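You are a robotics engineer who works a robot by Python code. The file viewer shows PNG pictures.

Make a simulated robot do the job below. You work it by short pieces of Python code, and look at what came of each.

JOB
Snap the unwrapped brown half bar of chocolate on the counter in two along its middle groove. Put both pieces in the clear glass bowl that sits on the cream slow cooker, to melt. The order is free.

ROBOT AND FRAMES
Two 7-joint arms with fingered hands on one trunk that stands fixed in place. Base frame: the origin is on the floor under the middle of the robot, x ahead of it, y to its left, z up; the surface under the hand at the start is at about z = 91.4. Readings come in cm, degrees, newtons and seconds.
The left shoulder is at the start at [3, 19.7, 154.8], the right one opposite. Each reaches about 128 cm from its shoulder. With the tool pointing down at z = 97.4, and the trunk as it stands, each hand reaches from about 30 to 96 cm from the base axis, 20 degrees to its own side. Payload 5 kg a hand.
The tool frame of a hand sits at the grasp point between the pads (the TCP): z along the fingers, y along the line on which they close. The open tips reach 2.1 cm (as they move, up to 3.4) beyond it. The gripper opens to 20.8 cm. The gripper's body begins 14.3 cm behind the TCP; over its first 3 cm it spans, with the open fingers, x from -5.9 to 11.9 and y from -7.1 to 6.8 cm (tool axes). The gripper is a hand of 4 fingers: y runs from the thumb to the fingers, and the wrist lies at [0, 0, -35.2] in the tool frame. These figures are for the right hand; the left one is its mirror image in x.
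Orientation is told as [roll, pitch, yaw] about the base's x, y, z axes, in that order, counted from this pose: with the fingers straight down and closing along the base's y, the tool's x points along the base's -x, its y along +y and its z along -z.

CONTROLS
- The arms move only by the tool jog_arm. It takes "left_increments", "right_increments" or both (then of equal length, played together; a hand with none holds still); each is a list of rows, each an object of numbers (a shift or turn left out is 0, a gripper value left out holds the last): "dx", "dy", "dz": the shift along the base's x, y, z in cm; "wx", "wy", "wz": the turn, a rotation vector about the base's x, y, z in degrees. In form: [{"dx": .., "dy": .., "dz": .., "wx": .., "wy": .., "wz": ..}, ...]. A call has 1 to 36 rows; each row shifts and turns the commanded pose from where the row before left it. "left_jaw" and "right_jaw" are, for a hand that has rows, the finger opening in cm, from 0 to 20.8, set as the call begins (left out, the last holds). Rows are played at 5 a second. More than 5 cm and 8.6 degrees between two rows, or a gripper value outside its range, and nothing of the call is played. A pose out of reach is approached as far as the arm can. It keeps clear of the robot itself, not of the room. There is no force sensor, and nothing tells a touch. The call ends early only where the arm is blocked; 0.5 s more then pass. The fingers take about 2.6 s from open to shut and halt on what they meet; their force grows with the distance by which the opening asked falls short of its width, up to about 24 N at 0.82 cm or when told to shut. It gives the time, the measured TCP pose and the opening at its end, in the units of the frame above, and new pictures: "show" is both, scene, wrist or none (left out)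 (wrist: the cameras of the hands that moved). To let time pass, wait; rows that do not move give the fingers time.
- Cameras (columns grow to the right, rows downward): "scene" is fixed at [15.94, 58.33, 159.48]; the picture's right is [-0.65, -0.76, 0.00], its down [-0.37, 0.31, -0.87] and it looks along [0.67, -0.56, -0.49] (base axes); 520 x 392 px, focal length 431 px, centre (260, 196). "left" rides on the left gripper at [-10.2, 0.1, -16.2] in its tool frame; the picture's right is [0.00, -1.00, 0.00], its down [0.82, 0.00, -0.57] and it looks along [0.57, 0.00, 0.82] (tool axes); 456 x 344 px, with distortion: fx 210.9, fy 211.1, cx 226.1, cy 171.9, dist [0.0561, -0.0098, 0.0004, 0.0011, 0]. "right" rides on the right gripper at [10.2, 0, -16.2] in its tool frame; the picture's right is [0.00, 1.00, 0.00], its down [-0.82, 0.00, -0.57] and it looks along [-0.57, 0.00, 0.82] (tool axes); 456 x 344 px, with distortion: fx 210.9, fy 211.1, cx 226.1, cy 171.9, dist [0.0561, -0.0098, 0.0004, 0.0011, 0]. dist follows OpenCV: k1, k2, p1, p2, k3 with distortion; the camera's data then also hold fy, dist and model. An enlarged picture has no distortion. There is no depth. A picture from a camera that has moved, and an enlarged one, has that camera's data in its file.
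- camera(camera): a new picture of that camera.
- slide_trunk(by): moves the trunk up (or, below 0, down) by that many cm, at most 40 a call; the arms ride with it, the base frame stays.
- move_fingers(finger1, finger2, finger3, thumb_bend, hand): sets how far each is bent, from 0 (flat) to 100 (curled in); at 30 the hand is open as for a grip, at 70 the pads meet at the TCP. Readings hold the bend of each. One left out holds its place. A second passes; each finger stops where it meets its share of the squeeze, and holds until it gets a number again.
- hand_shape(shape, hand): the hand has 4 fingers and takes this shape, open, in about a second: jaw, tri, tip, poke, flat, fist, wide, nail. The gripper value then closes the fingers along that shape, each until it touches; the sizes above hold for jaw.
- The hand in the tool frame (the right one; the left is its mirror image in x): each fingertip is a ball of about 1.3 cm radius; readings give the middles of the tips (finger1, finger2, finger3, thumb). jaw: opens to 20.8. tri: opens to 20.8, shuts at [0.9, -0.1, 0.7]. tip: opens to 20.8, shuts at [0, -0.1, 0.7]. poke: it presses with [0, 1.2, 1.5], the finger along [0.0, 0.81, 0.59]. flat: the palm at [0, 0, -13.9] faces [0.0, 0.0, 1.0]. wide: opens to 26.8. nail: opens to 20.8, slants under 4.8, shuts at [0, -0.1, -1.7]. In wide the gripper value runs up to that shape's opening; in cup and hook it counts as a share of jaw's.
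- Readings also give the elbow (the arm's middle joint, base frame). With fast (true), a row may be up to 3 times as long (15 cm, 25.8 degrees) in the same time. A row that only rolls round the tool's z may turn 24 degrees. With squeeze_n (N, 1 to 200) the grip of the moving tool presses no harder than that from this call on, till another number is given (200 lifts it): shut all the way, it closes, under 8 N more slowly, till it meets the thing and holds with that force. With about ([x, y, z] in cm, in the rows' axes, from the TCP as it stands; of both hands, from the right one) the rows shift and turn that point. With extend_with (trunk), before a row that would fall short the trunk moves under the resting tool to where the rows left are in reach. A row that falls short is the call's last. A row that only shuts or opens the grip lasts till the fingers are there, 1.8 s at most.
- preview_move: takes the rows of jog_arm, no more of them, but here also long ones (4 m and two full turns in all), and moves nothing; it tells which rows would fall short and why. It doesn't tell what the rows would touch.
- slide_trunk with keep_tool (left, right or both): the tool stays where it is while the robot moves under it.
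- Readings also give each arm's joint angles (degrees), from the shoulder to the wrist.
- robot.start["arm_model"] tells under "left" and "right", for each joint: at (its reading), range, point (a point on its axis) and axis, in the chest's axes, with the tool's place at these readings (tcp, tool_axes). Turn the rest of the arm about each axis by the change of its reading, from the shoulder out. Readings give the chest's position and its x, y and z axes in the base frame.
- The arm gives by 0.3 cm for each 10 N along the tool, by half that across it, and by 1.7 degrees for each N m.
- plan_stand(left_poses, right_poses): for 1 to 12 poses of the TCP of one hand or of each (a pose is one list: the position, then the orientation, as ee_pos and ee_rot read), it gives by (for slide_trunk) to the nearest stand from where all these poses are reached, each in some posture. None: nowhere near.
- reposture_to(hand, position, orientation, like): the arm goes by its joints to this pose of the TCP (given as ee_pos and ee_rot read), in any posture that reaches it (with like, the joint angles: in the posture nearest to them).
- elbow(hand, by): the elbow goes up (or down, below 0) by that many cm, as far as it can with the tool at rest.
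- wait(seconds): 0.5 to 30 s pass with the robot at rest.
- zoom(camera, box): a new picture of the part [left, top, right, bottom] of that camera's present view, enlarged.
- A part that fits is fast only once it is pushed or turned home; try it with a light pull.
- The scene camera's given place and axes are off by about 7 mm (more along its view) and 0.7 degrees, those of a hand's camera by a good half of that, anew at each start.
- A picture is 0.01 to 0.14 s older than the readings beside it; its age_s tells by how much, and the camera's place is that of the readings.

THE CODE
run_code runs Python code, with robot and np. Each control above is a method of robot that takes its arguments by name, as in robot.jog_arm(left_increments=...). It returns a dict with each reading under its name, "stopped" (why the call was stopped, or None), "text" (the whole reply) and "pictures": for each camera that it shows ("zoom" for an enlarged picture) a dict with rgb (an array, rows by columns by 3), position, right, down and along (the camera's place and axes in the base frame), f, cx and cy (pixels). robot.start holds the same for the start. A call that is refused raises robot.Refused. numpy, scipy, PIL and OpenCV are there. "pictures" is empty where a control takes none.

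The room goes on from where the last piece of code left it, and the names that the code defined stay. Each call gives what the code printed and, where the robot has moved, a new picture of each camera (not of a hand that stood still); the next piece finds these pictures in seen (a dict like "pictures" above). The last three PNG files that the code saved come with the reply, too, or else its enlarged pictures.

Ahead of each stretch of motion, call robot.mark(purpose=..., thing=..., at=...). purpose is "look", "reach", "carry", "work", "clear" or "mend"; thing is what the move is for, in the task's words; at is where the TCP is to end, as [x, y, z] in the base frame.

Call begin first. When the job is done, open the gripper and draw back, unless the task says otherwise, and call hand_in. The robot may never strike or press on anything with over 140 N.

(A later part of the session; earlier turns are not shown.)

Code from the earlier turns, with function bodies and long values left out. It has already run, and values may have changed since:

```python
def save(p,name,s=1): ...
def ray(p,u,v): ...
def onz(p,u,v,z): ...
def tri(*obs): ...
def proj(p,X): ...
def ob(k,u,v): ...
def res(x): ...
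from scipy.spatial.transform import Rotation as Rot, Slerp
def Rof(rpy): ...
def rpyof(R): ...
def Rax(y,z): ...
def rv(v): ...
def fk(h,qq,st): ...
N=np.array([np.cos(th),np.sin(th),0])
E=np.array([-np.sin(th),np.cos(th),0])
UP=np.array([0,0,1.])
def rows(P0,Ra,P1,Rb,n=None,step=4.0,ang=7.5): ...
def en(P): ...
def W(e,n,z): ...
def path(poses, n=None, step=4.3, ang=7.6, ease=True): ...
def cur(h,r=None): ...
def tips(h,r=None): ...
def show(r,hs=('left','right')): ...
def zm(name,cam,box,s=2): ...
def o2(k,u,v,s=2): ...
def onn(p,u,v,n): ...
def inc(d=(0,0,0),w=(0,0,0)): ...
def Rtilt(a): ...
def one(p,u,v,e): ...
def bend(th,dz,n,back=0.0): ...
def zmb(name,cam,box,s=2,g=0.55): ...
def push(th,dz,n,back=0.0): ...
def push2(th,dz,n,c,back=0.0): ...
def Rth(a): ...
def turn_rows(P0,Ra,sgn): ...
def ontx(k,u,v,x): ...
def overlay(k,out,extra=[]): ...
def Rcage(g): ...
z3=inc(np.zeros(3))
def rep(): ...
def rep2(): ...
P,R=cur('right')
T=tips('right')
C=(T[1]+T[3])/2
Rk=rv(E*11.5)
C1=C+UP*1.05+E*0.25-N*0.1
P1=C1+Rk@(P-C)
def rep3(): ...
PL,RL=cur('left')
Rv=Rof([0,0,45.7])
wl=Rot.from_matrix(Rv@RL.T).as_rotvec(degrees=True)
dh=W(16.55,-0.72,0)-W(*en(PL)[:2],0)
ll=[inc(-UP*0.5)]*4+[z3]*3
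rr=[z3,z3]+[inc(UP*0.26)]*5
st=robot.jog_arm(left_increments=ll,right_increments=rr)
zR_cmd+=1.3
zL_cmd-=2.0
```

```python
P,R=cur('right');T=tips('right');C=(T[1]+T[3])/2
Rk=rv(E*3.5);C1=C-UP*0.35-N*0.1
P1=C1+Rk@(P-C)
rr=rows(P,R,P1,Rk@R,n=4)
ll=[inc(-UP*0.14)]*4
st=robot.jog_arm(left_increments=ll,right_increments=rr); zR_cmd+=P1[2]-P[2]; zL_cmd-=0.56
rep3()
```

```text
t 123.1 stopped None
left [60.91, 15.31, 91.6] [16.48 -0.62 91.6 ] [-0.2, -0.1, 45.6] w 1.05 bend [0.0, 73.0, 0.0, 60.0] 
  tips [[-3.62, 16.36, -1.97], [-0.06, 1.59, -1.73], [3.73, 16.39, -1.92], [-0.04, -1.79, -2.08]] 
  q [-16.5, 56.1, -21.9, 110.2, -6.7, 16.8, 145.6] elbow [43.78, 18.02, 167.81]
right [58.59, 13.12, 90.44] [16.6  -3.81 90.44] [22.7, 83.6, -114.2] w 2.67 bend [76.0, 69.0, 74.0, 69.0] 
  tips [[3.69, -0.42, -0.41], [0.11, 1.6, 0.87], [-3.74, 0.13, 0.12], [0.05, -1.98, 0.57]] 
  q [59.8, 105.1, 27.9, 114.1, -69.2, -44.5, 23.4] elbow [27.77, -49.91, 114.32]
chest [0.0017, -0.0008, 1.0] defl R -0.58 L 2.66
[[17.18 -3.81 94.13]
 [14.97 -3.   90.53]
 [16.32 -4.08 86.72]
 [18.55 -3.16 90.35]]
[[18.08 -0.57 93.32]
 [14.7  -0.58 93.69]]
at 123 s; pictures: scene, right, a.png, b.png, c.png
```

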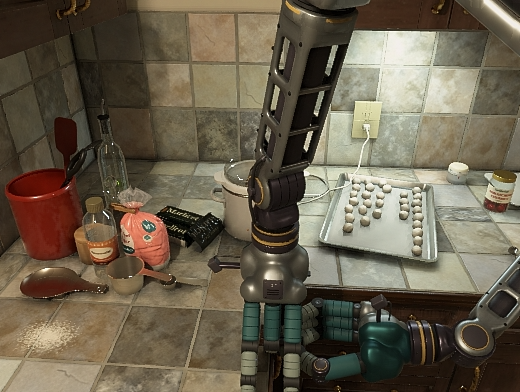

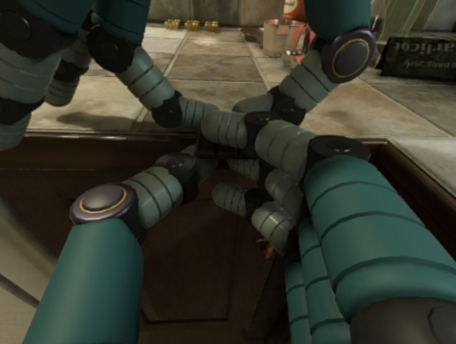

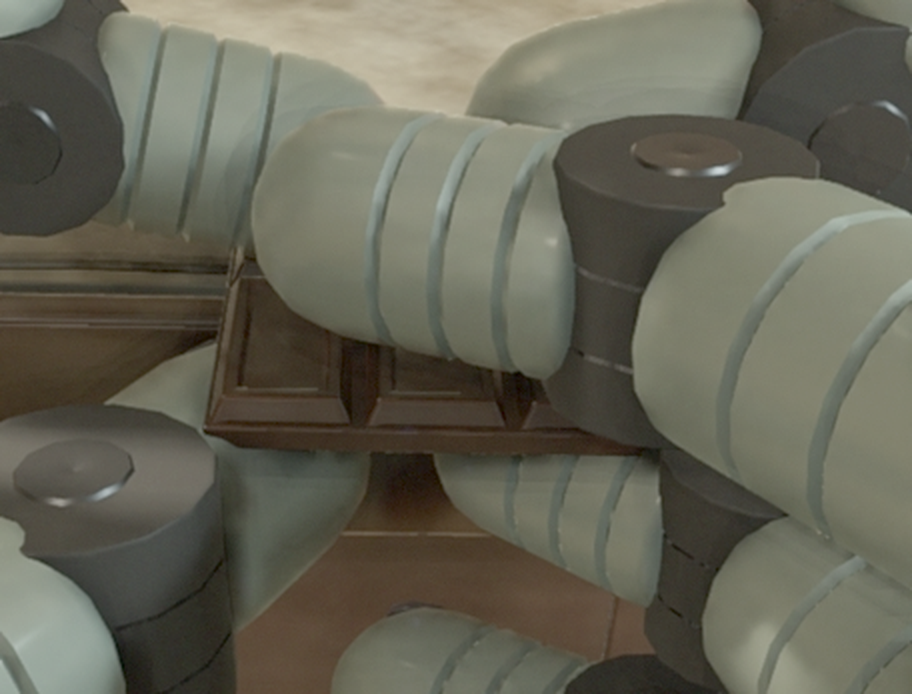

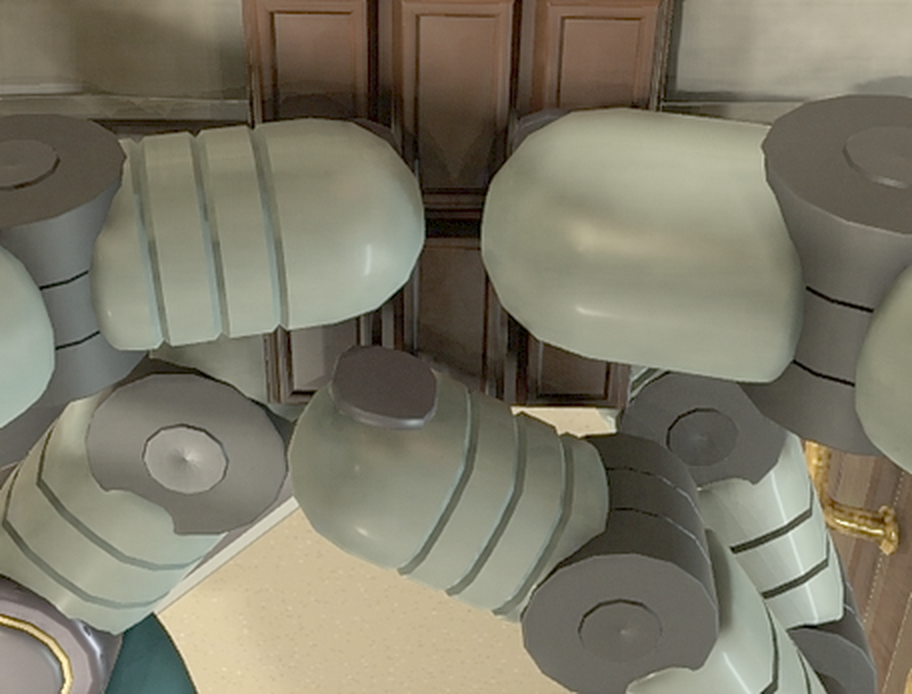

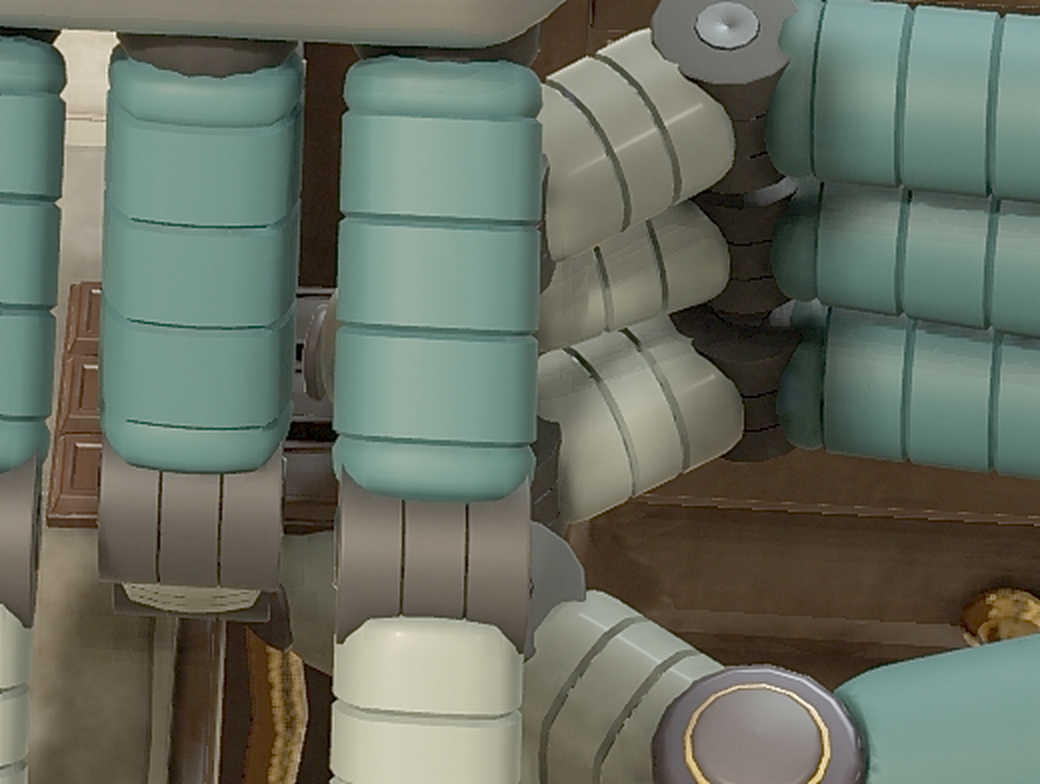

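```python
robot.mark(purpose='mend',thing='half bar of chocolate',at=[float(x) for x in W(16.6,-4.4,90.2)])
ll=[inc(UP*0.85),inc(UP*0.85),inc(-N*0.35),inc(-N*0.35)]
rr=[inc(-UP*0.2),inc(-UP*0.25),inc(-N*0.35),inc(-N*0.35)]
st=robot.jog_arm(left_increments=ll,right_increments=rr); zR_cmd-=0.45; zL_cmd+=1.7
rep3()
```

```text
t 124.4 stopped None
left [60.61, 14.78, 92.03] [16.32 -1.21 92.03] [-0.3, 0.0, 45.4] w 1.05 bend [0.0, 71.0, 0.0, 58.0] 
  tips [[-3.62, 16.36, -1.97], [-0.02, 2.09, -1.27], [3.73, 16.39, -1.92], [0.01, -2.57, -1.51]] 
  q [-17.4, 55.5, -22.1, 111.3, -6.1, 16.4, 145.6] elbow [43.4, 17.56, 168.71]
right [58.01, 12.83, 90.5] [16.81 -4.42 90.5 ] [26.0, 83.5, -110.7] w 2.66 bend [76.0, 70.0, 74.0, 66.0] 
  tips [[3.69, -0.42, -0.41], [-0.01, 1.42, 0.7], [-3.74, 0.13, 0.12], [0.01, -2.2, 0.36]] 
  q [60.4, 104.8, 27.3, 114.5, -70.1, -44.9, 23.4] elbow [27.09, -50.54, 114.12]
chest [0.0032, -0.0007, 1.0] defl R -0.07 L 1.39
[[17.42 -4.43 94.19]
 [15.37 -3.78 90.49]
 [16.51 -4.69 86.78]
 [18.99 -3.98 90.36]]
[[18.42 -1.18 93.29]
 [13.76 -1.22 93.55]]
at 124 s; pictures: scene, right, left, a.png, b.png, c.png
```

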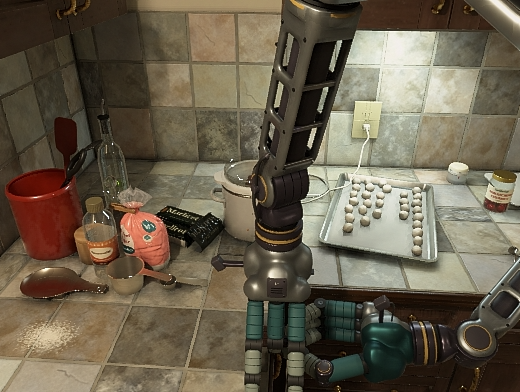

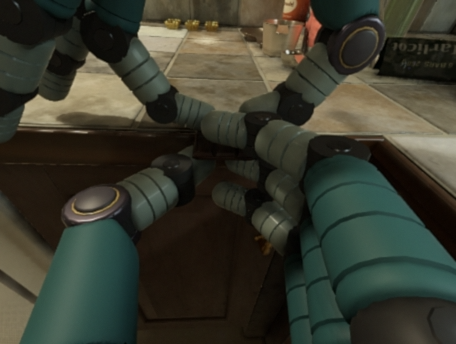

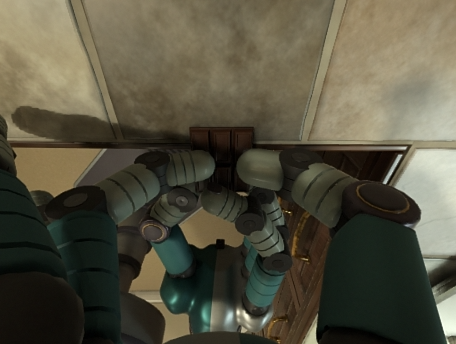

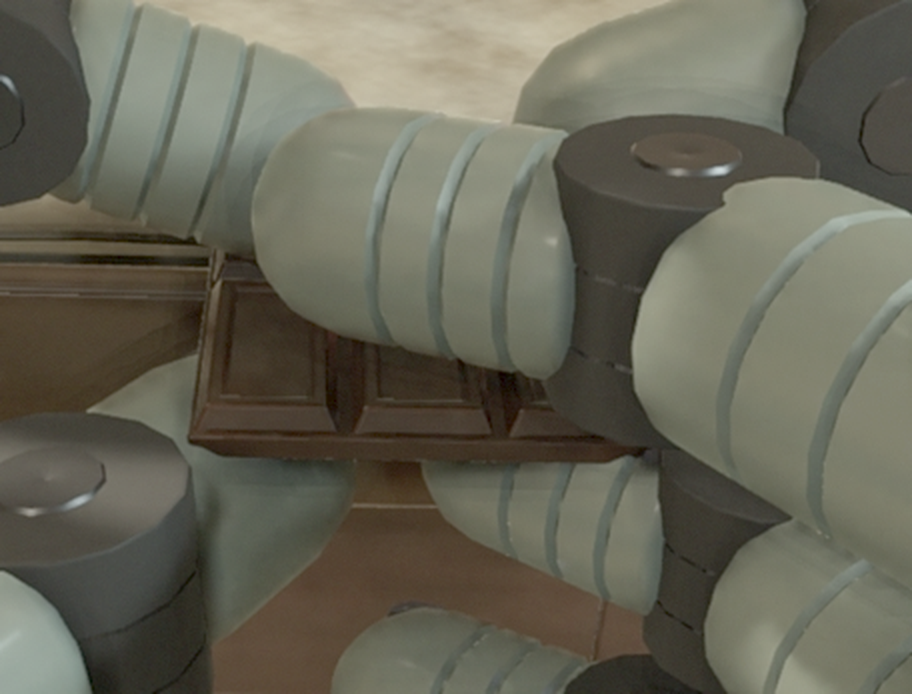

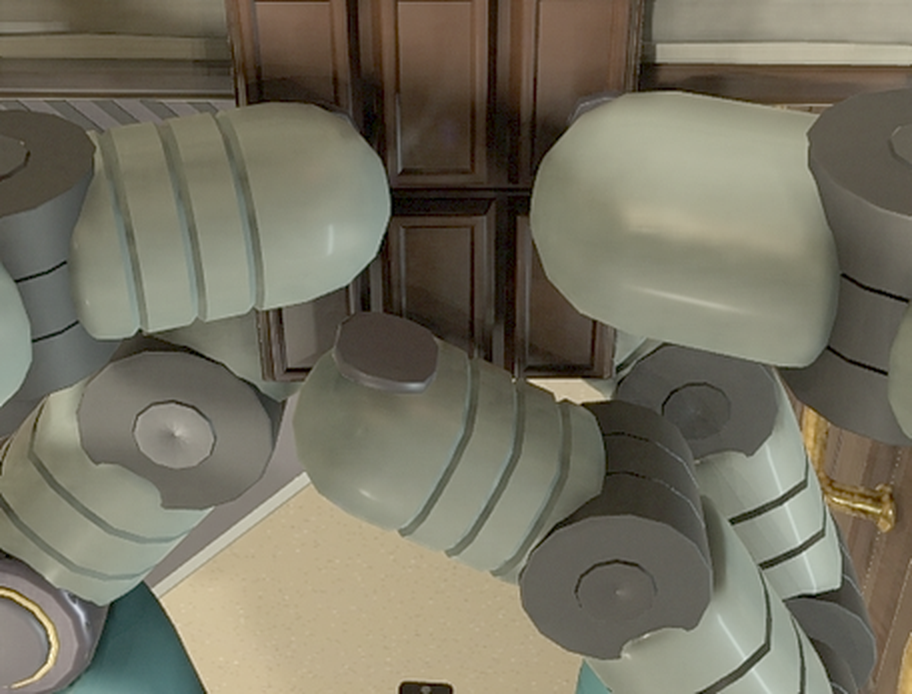

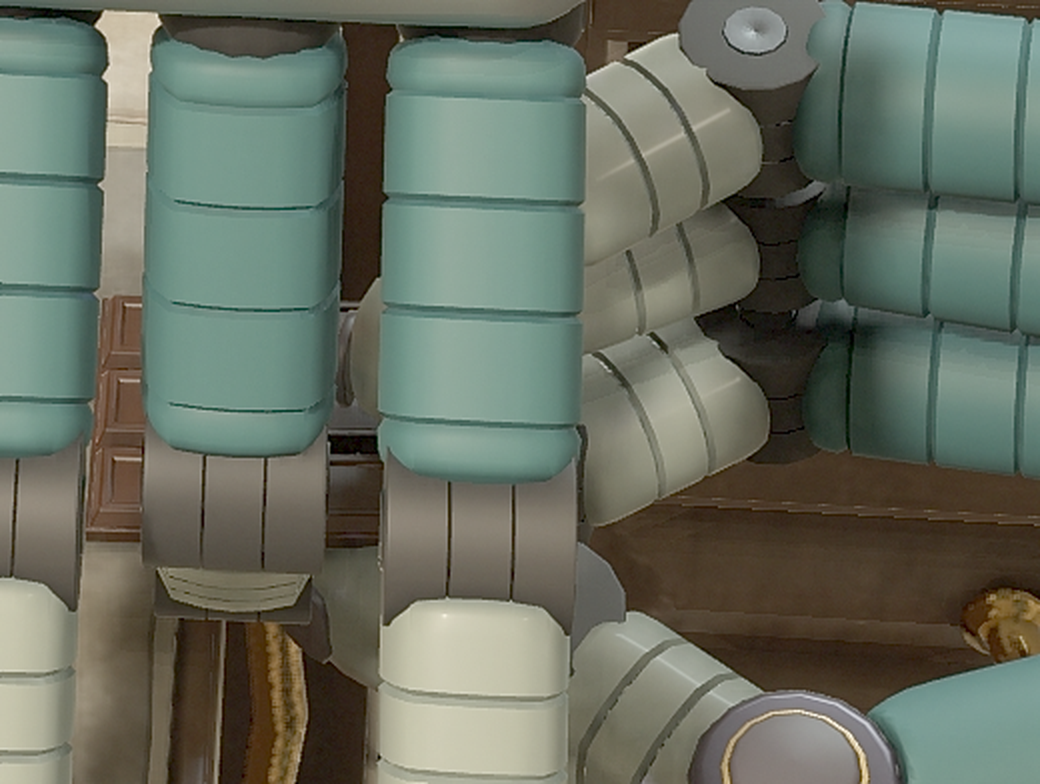

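```python
robot.mark(purpose='reach',thing='half bar of chocolate',at=[float(x) for x in W(16.85,0.75,91.7)])
dh=N*1.8+E*0.5
ll=[inc(N*0.18),inc(UP*1.1),inc(UP*1.0),inc(dh*0.5+UP*0.1,E*3.5),inc(dh*0.5-UP*0.1,E*3.5),inc(-UP*0.8),inc(-UP*0.7),inc(-UP*0.5)]
rr=[inc(N*0.18),inc(-UP*0.2),inc(-UP*0.25)]+[z3]*5
st=robot.jog_arm(left_increments=ll,right_increments=rr); zR_cmd-=0.45; zL_cmd+=0.1
rep3()
```

```text
t 126.3 stopped None
left [61.53, 16.67, 91.73] [16.99  0.78 91.73] [-0.1, 6.8, 45.4] w 1.29 bend [0.0, 73.0, 0.0, 59.0] 
  tips [[-3.62, 16.36, -1.97], [0.02, 1.68, -1.67], [3.73, 16.39, -1.92], [0.06, -2.02, -1.92]] 
  q [-6.7, 54.8, -15.1, 105.0, -6.8, 25.4, 139.9] elbow [44.36, 24.5, 166.89]
right [58.31, 12.73, 90.09] [16.53 -4.28 90.09] [24.2, 83.5, -112.7] w 2.66 bend [76.0, 69.0, 74.0, 68.0] 
  tips [[3.69, -0.42, -0.41], [0.0, 1.56, 0.83], [-3.74, 0.13, 0.12], [0.0, -2.06, 0.59]] 
  q [60.3, 105.1, 27.3, 114.1, -70.3, -44.8, 23.8] elbow [27.09, -50.05, 114.24]
chest [0.003, -0.0003, 1.0] defl R -0.03 L 0.99
[[17.12 -4.29 93.78]
 [14.93 -3.52 90.08]
 [16.24 -4.56 86.37]
 [18.56 -3.61 89.93]]
[[18.68  0.97 93.39]
 [14.98  0.95 93.65]]
at 126 s; pictures: scene, right, left, a.png, b.png, c.png
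```

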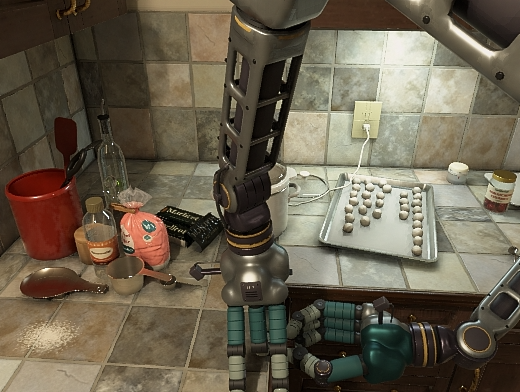

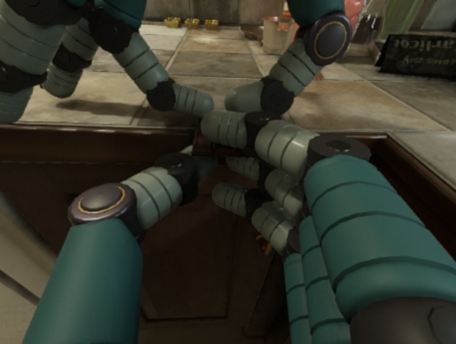

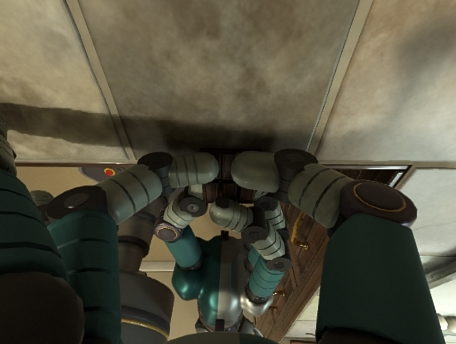

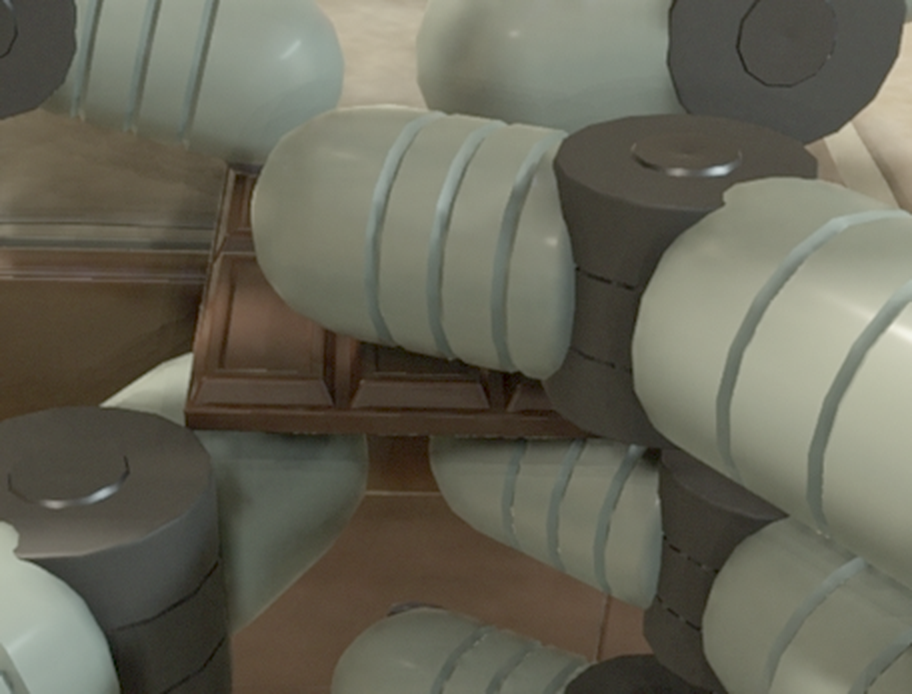

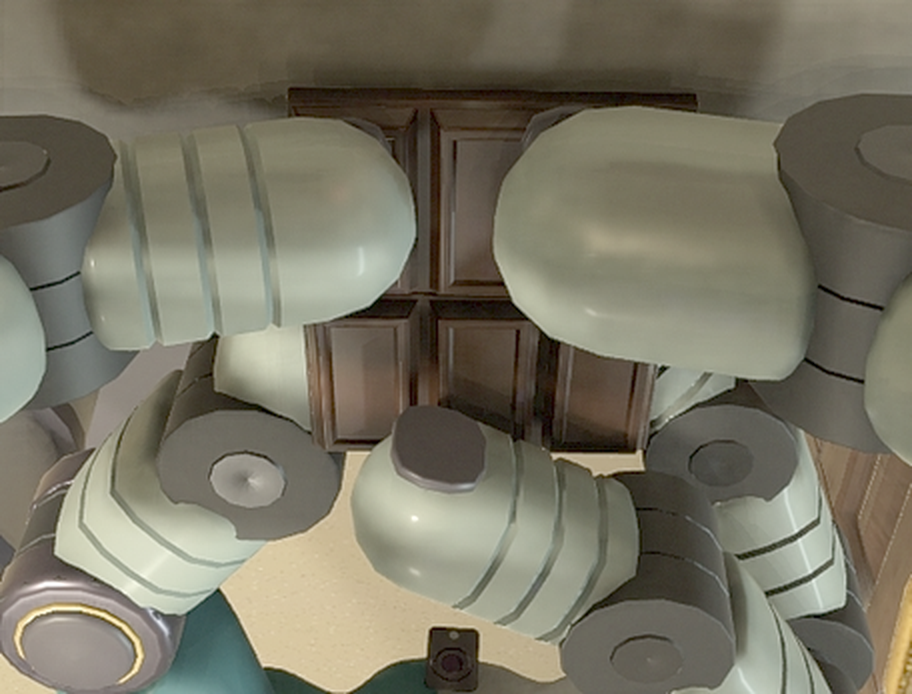

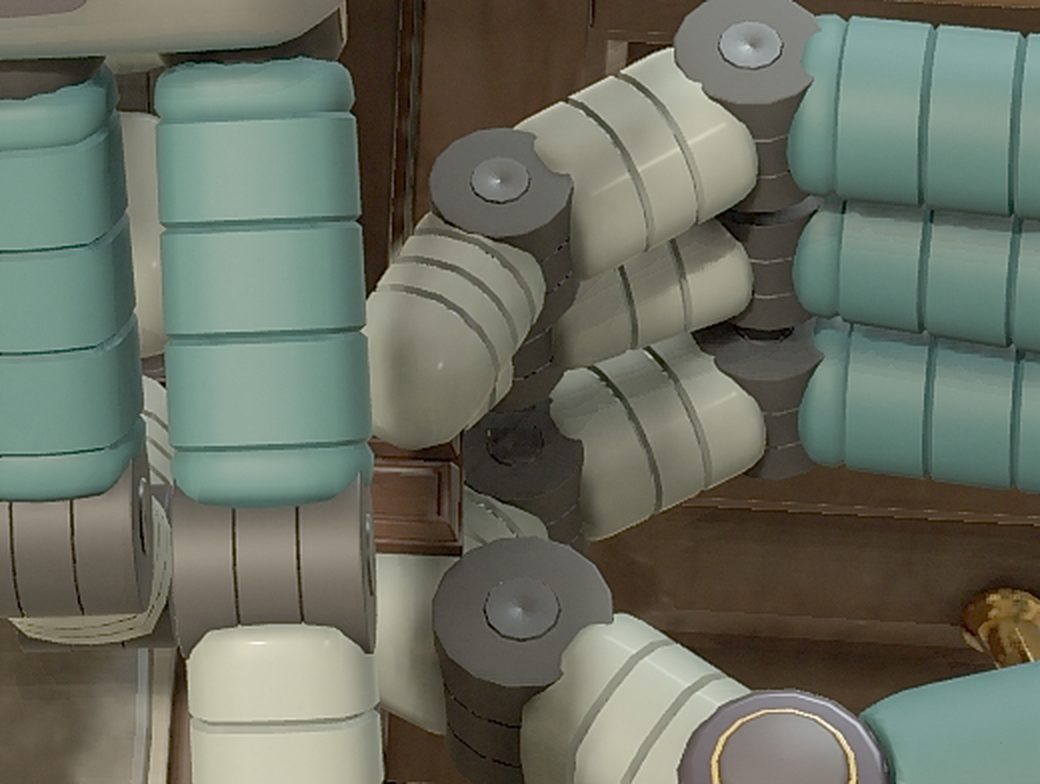

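```python
P,R=cur('right');T=tips('right');C=T[0]
Rk=rv(-E*11.5);C1=W(16.75,-4.36,93.25)
P1=C1+Rk@(P-C)
print(np.round([en(C1+Rk@(t-C)) for t in T],2))
robot.mark(purpose='work',thing='half bar of chocolate',at=[float(x) for x in P1-UP*0.7])
rr=rows(P,R,P1,Rk@R,n=3); rr[0]['dz']-=0.15; rr[2]['dz']+=0.15
rr+=[inc(-UP*0.33)]*5
ll=[z3]*2+[inc(-UP*0.45-N*0.03)]*3+[z3]*3
st=robot.jog_arm(left_increments=ll,right_increments=rr); zR_cmd=P1[2]-1.65; zL_cmd-=1.35
rep3()
```

```text
[[16.75 -4.36 93.25]
 [14.56 -2.87 89.77]
 [15.87 -3.15 85.93]
 [18.19 -2.94 89.62]]
t 128.4 stopped None
left [61.41, 16.6, 91.6] [17.03  0.65 91.6 ] [-0.3, 6.1, 45.5] w 1.23 bend [0.0, 73.0, 0.0, 59.0] 
  tips [[-3.62, 16.36, -1.97], [0.02, 1.88, -1.67], [3.73, 16.39, -1.92], [0.05, -1.87, -2.0]] 
  q [-7.3, 55.3, -15.6, 104.7, -6.7, 24.8, 140.2] elbow [44.64, 23.91, 166.31]
right [58.79, 13.15, 89.01] [16.48 -3.65 89.01] [159.5, 83.5, 22.4] w 2.69 bend [76.0, 69.0, 74.0, 68.0] 
  tips [[3.69, -0.42, -0.41], [0.0, 1.56, 0.83], [-3.74, 0.13, 0.12], [0.05, -2.09, 0.66]] 
  q [60.6, 111.4, 25.6, 101.1, -93.6, -51.1, 43.2] elbow [25.69, -46.62, 110.31]
chest [-0.0004, -0.0012, 1.0] defl R 1.02 L 2.21
[[17.08 -4.42 92.62]
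 [14.89 -2.9  89.16]
 [16.18 -3.14 85.31]
 [18.54 -2.9  89.05]]
[[18.92  0.81 93.25]
 [15.17  0.81 93.6 ]]
at 128 s; pictures: scene, right, a.png, b.png, c.png
```

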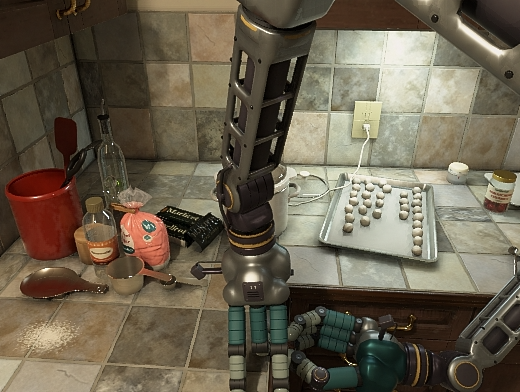

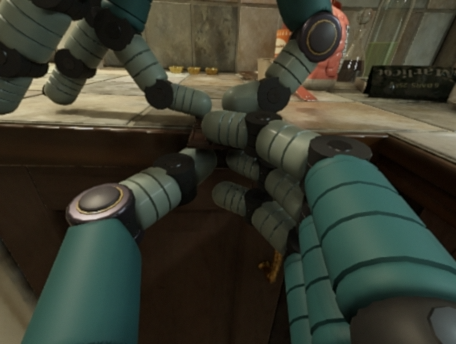

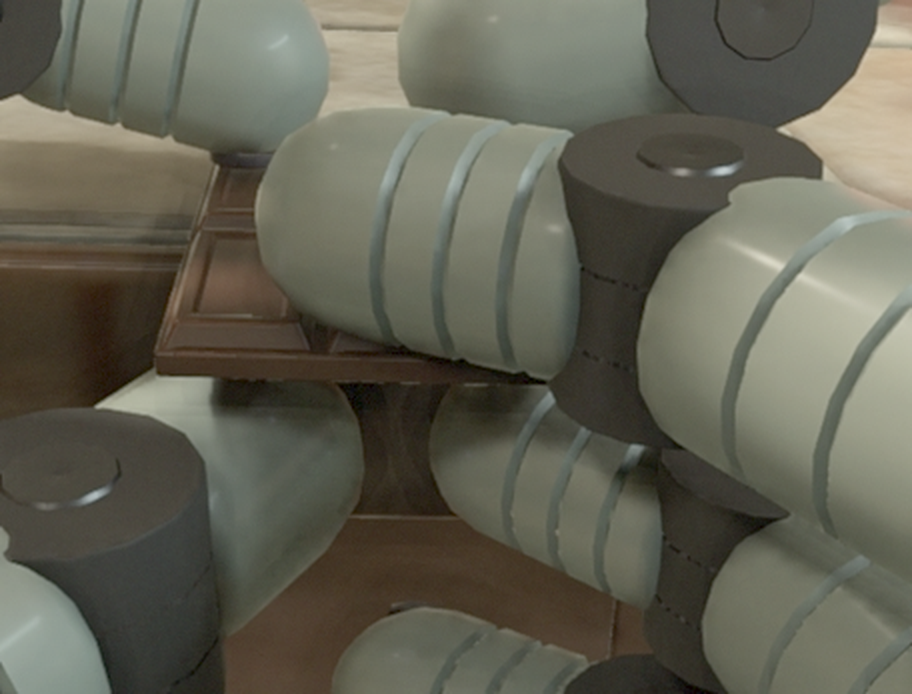

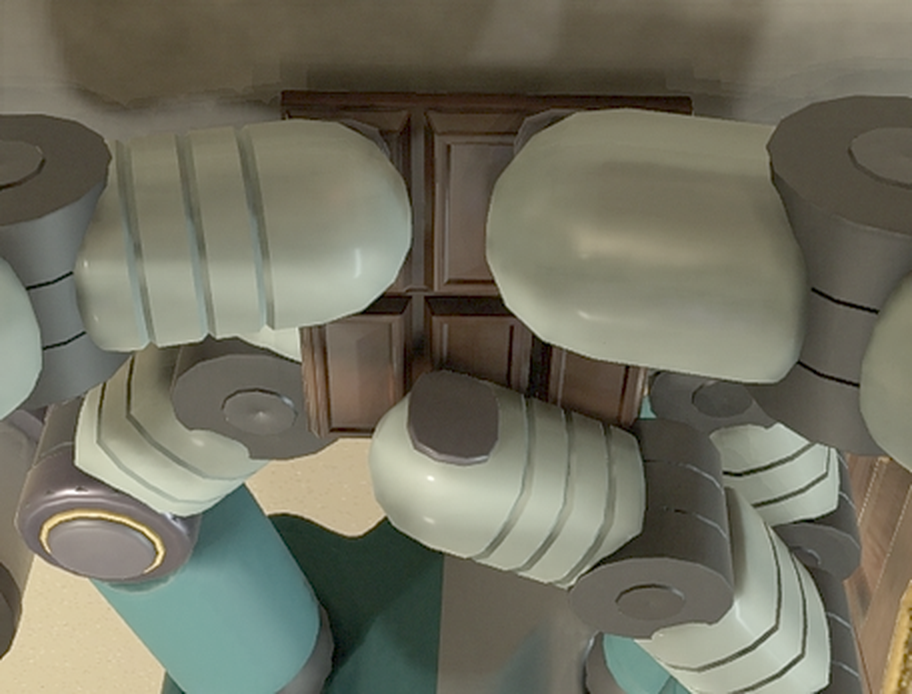

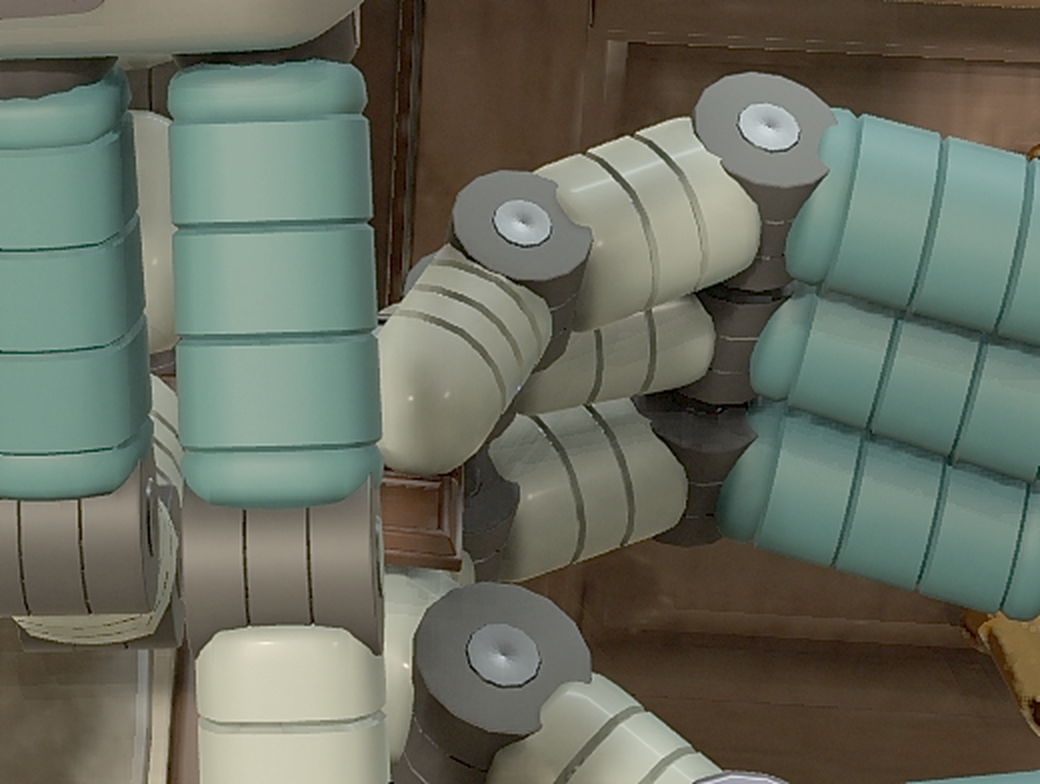

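```python
zmb('a','right',[175,108,235,153]); zmb('b','left',[185,135,285,210])
```

```text
at 128 s; pictures: a.png, b.png
```

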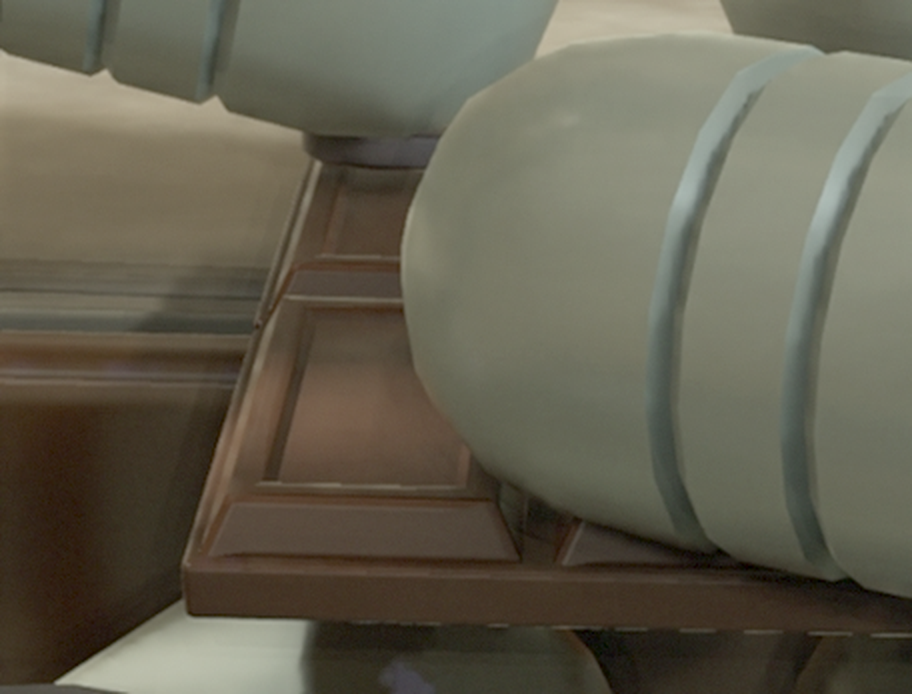

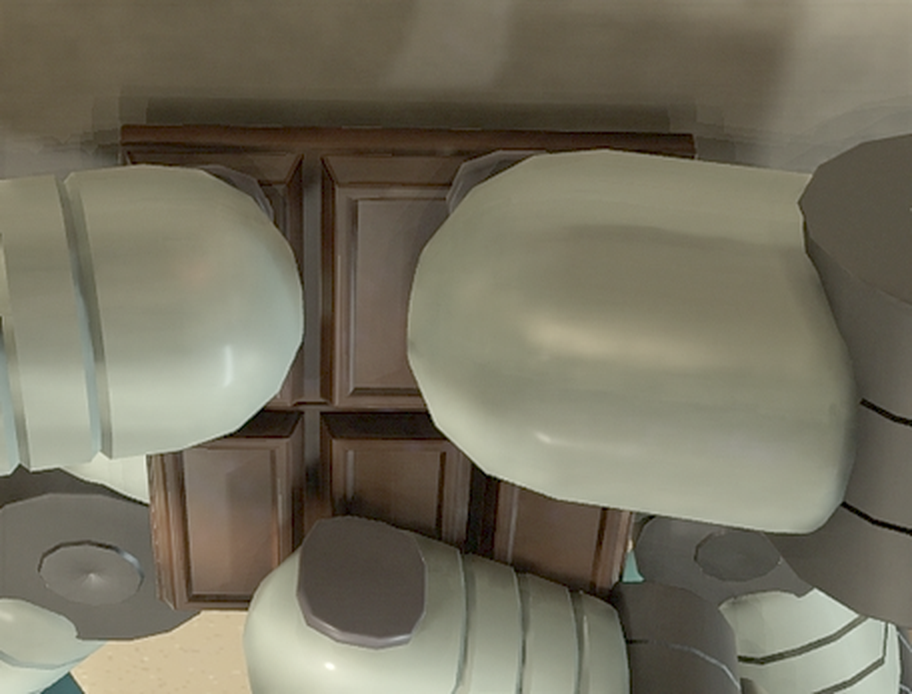

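```python
for va in (160,150):
  pts=np.array([en(onn(*o2('a',u,v),-1.85+dn)) for (u,v),dn in [((311,va),3.4),((256,326),0),((183,565),-3.4)]])
  print(np.round(pts,2).tolist(),'tiltA',np.degrees((pts[0,2]-pts[1,2])/3.4).round(1),'tiltB',np.degrees((pts[1,2]-pts[2,2])/3.4).round(1))
print('tile',np.round(en(onn(*o2('a',100,293),-0.22)),2),' trim',np.round(en(onn(*o2('a',100,382),-1.1)),2))
```

```text
[[19.49, 1.55, 91.8], [19.54, -1.85, 91.68], [19.58, -5.25, 91.49]] tiltA 2.0 tiltB 3.2
[[19.49, 1.55, 91.87], [19.54, -1.85, 91.68], [19.58, -5.25, 91.49]] tiltA 3.1 tiltB 3.2
tile [20.72 -0.22 91.37]  trim [20.61 -1.1  91.06]
at 128 s; pictures: none, as the robot has not moved
```

```python
ll=[inc(-UP*0.25-E*0.1),inc(-UP*0.25-E*0.1),z3]
rr=[inc(-UP*0.15),inc(-UP*0.2),inc(-UP*0.15)]
st=robot.jog_arm(left_increments=ll,right_increments=rr); zR_cmd-=0.5; zL_cmd-=0.5
rep3()
```

```text
t 129.5 stopped None
left [61.44, 16.57, 91.64] [16.99  0.65 91.64] [-0.2, 5.9, 45.5] w 1.16 bend [0.0, 73.0, 0.0, 60.0] 
  tips [[-3.62, 16.36, -1.97], [0.02, 1.88, -1.67], [3.73, 16.39, -1.92], [0.05, -1.94, -1.89]] 
  q [-7.5, 55.5, -15.8, 104.5, -6.6, 24.9, 140.4] elbow [44.69, 23.74, 166.29]
right [58.69, 13.25, 89.06] [16.62 -3.65 89.06] [160.5, 83.2, 23.4] w 2.64 bend [76.0, 69.0, 74.0, 67.0] 
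  tips [[3.69, -0.42, -0.41], [0.0, 1.56, 0.83], [-3.74, 0.13, 0.12], [0.05, -2.09, 0.66]] 
  q [60.5, 111.6, 25.6, 100.7, -93.8, -51.4, 43.6] elbow [25.84, -46.5, 110.27]
chest [-0.0018, -0.0014, 1.0] defl R 1.57 L 2.75
[[17.22 -4.44 92.66]
 [15.03 -2.9  89.21]
 [16.32 -3.12 85.36]
 [18.68 -2.9  89.1 ]]
[[18.87  0.8  93.3 ]
 [15.05  0.8  93.53]]
at 129 s; pictures: scene, a.png, b.png, c.png
```

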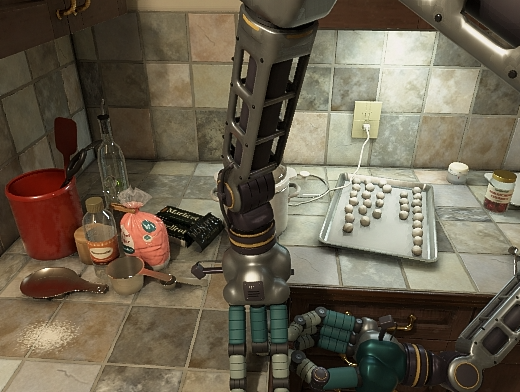

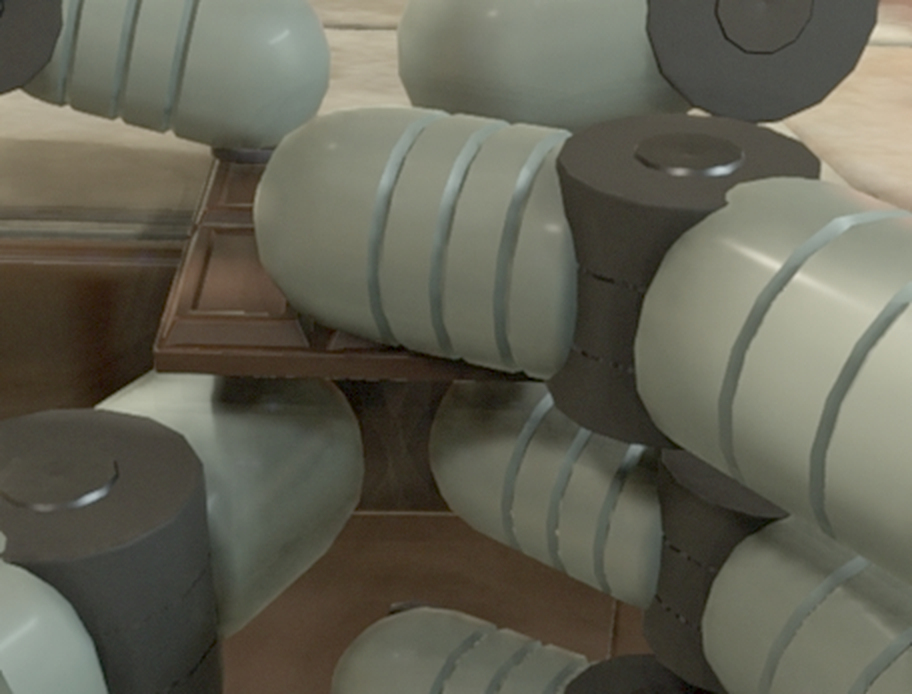

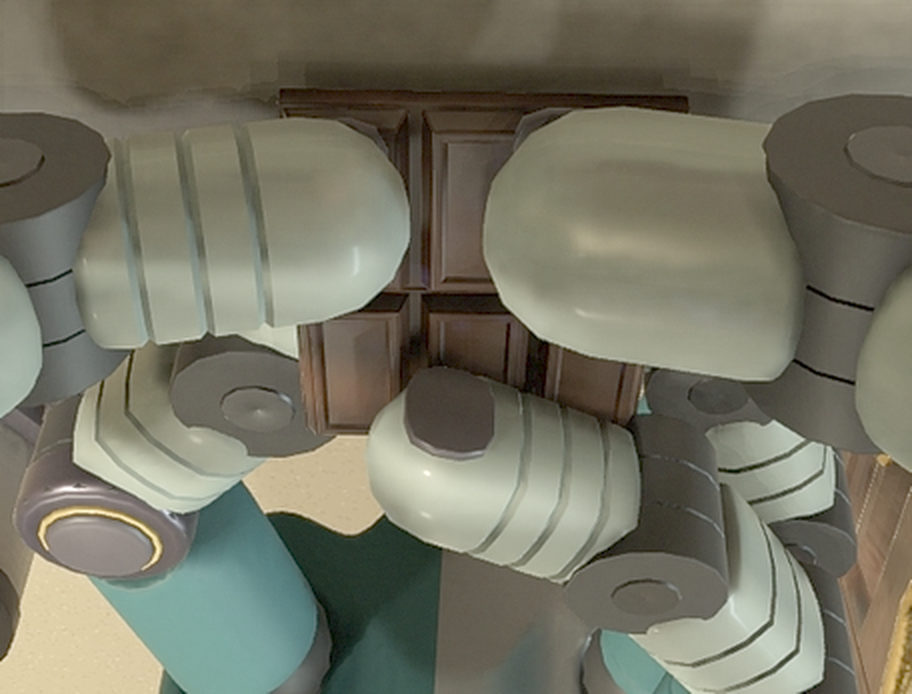

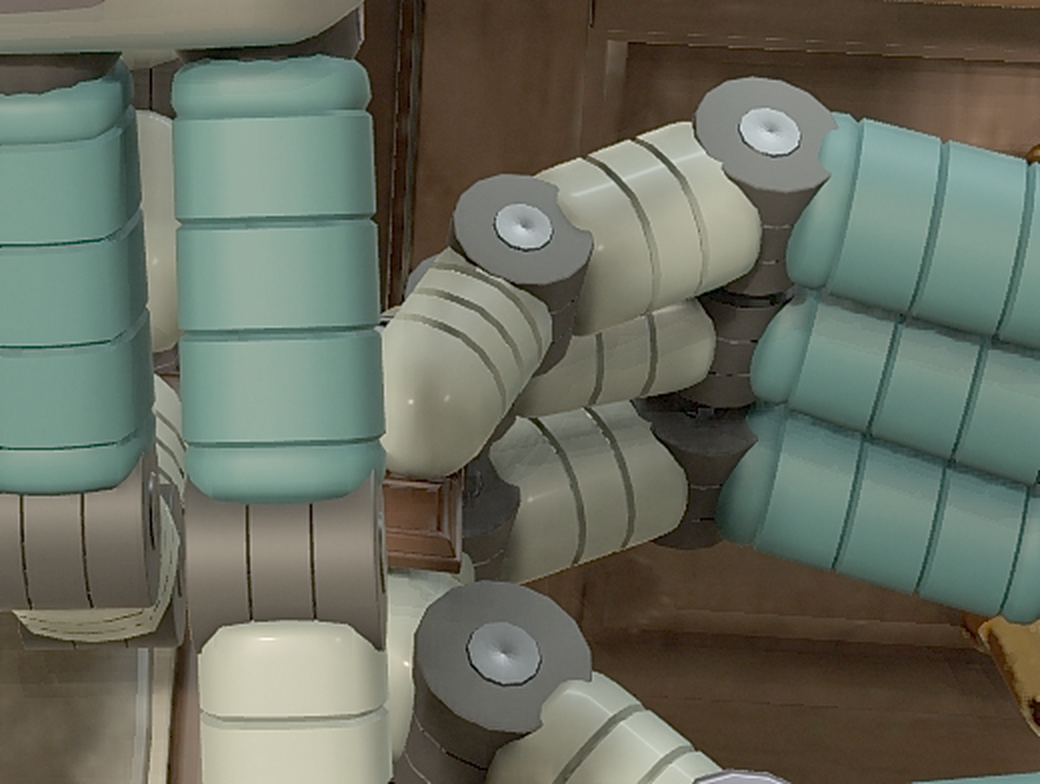

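```python
robot.mark(purpose='mend',thing='half bar of chocolate',at=[float(x) for x in W(16.4,-3.5,89.4)])
ll=[inc(UP*0.8),inc(UP*0.8),inc(UP*0.4),z3,inc(N*0.35),inc(N*0.35)]
rr=[inc(UP*1.0),inc(UP*1.0),inc(-N*0.5+UP*0.1),inc(-UP*0.55),inc(N*0.35),inc(N*0.35)]
st=robot.jog_arm(left_increments=ll,right_increments=rr); zR_cmd+=1.55; zL_cmd+=2.0
rep3()
```

```text
t 131.2 stopped None
left [62.09, 16.81, 91.85] [16.69  1.28 91.85] [-0.2, 6.9, 45.5] w 1.2 bend [0.0, 72.0, 0.0, 58.0] 
  tips [[-3.62, 16.36, -1.97], [-0.04, 1.96, -1.42], [3.73, 16.39, -1.92], [-0.01, -2.32, -1.62]] 
  q [-6.7, 55.0, -15.3, 104.0, -6.1, 26.2, 139.2] elbow [44.26, 24.16, 166.47]
right [58.68, 13.31, 89.45] [16.67 -3.61 89.45] [159.2, 83.7, 22.4] w 2.72 bend [75.0, 69.0, 74.0, 68.0] 
  tips [[3.73, -0.09, -0.25], [0.0, 1.56, 0.83], [-3.74, 0.13, 0.12], [0.03, -2.0, 0.66]] 
  q [60.5, 110.9, 25.4, 102.1, -92.8, -51.1, 42.5] elbow [25.47, -46.98, 110.32]
chest [0.0023, -0.0006, 1.0] defl R 0.41 L 0.96
[[16.93 -4.23 93.13]
 [15.08 -2.85 89.6 ]
 [16.38 -3.12 85.75]
 [18.64 -2.87 89.47]]
[[18.66  1.49 93.25]
 [14.38  1.48 93.47]]
at 131 s; pictures: scene, left, a.png, b.png, c.png
```

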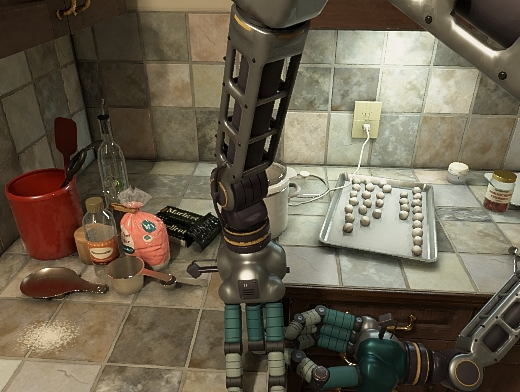

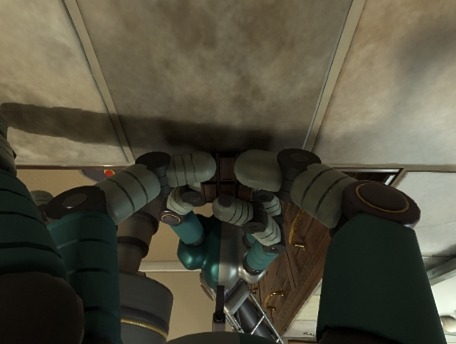

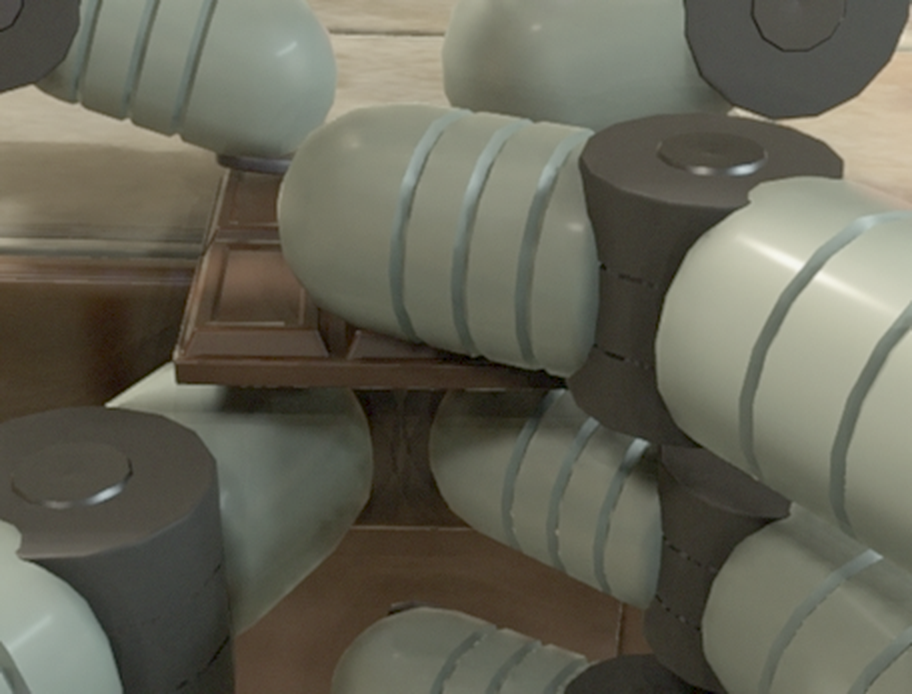

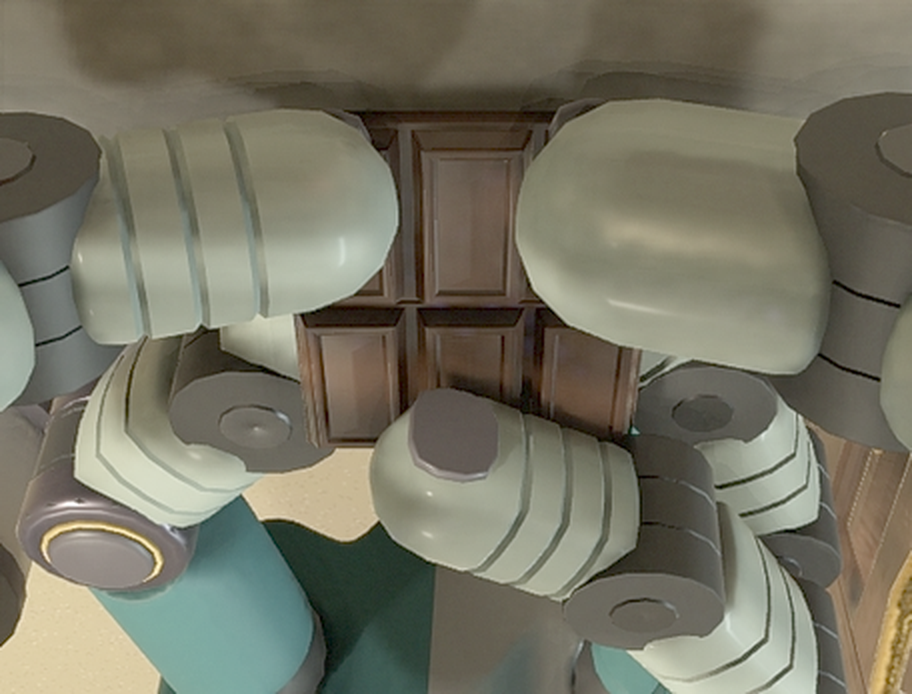

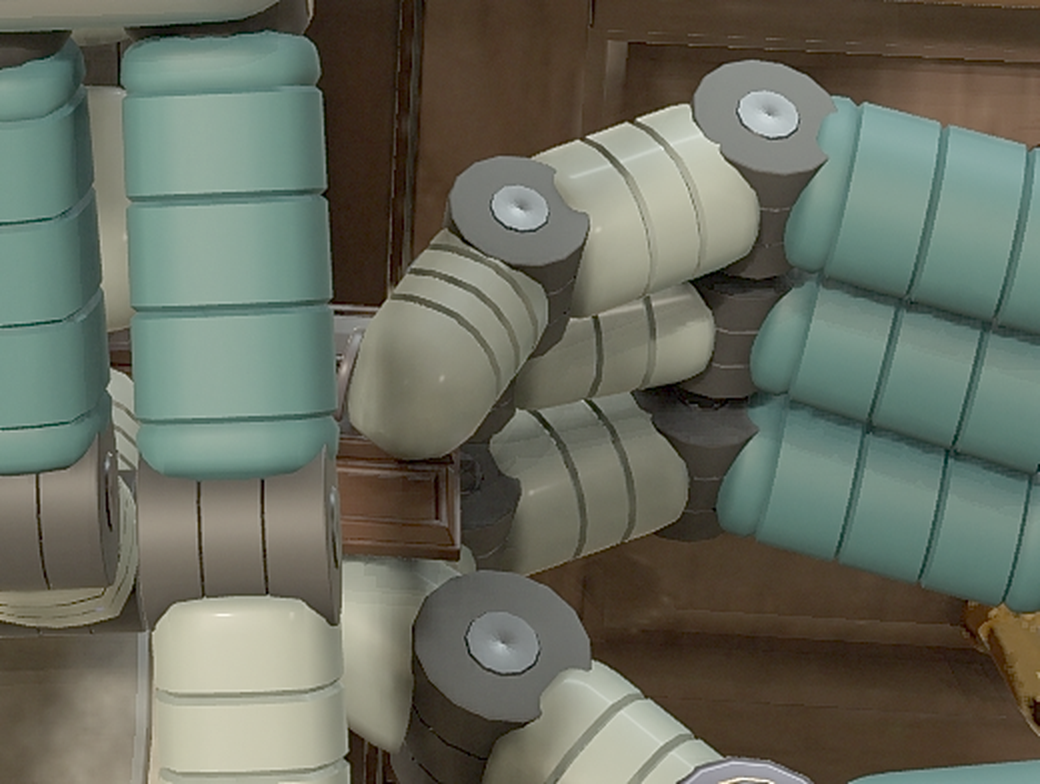

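```python
rr=[inc(UP*0.58),inc(-N*0.68),inc(UP*0.55),z3,inc(N*0.33),inc(N*0.33),z3,inc(-UP*0.3),inc(-UP*0.25)]
ll=[z3,z3,inc(UP*0.5),inc(UP*1.3),z3,z3,inc(-UP*0.3),inc(-UP*0.8),inc(-UP*0.7)]
st=robot.jog_arm(left_increments=ll,right_increments=rr); zR_cmd+=0.58
rep3()
```

```text
t 133.5 stopped None
left [61.93, 16.92, 91.74] [16.88  1.24 91.74] [-0.1, 6.9, 45.4] w 1.07 bend [0.0, 73.0, 0.0, 59.0] 
  tips [[-3.62, 16.36, -1.97], [-0.04, 1.76, -1.58], [3.73, 16.39, -1.92], [0.0, -2.03, -1.94]] 
  q [-6.3, 55.1, -14.9, 104.0, -7.0, 26.0, 139.8] elbow [44.4, 24.79, 166.38]
right [58.75, 13.13, 89.56] [16.49 -3.69 89.56] [159.8, 84.1, 23.1] w 2.55 bend [76.0, 69.0, 74.0, 69.0] 
  tips [[3.73, -0.47, -0.4], [0.01, 1.48, 0.88], [-3.74, 0.13, 0.12], [0.01, -1.93, 0.49]] 
  q [61.0, 110.7, 25.8, 102.6, -92.8, -50.3, 42.3] elbow [25.59, -47.48, 110.74]
chest [0.0027, -0.0007, 1.0] defl R -0.06 L 0.85
[[17.12 -4.42 93.21]
 [14.98 -2.87 89.71]
 [16.21 -3.22 85.86]
 [18.4  -3.12 89.55]]
[[18.64  1.48 93.3 ]
 [14.86  1.47 93.67]]
at 133 s; pictures: scene, right, a.png, b.png, c.png
```

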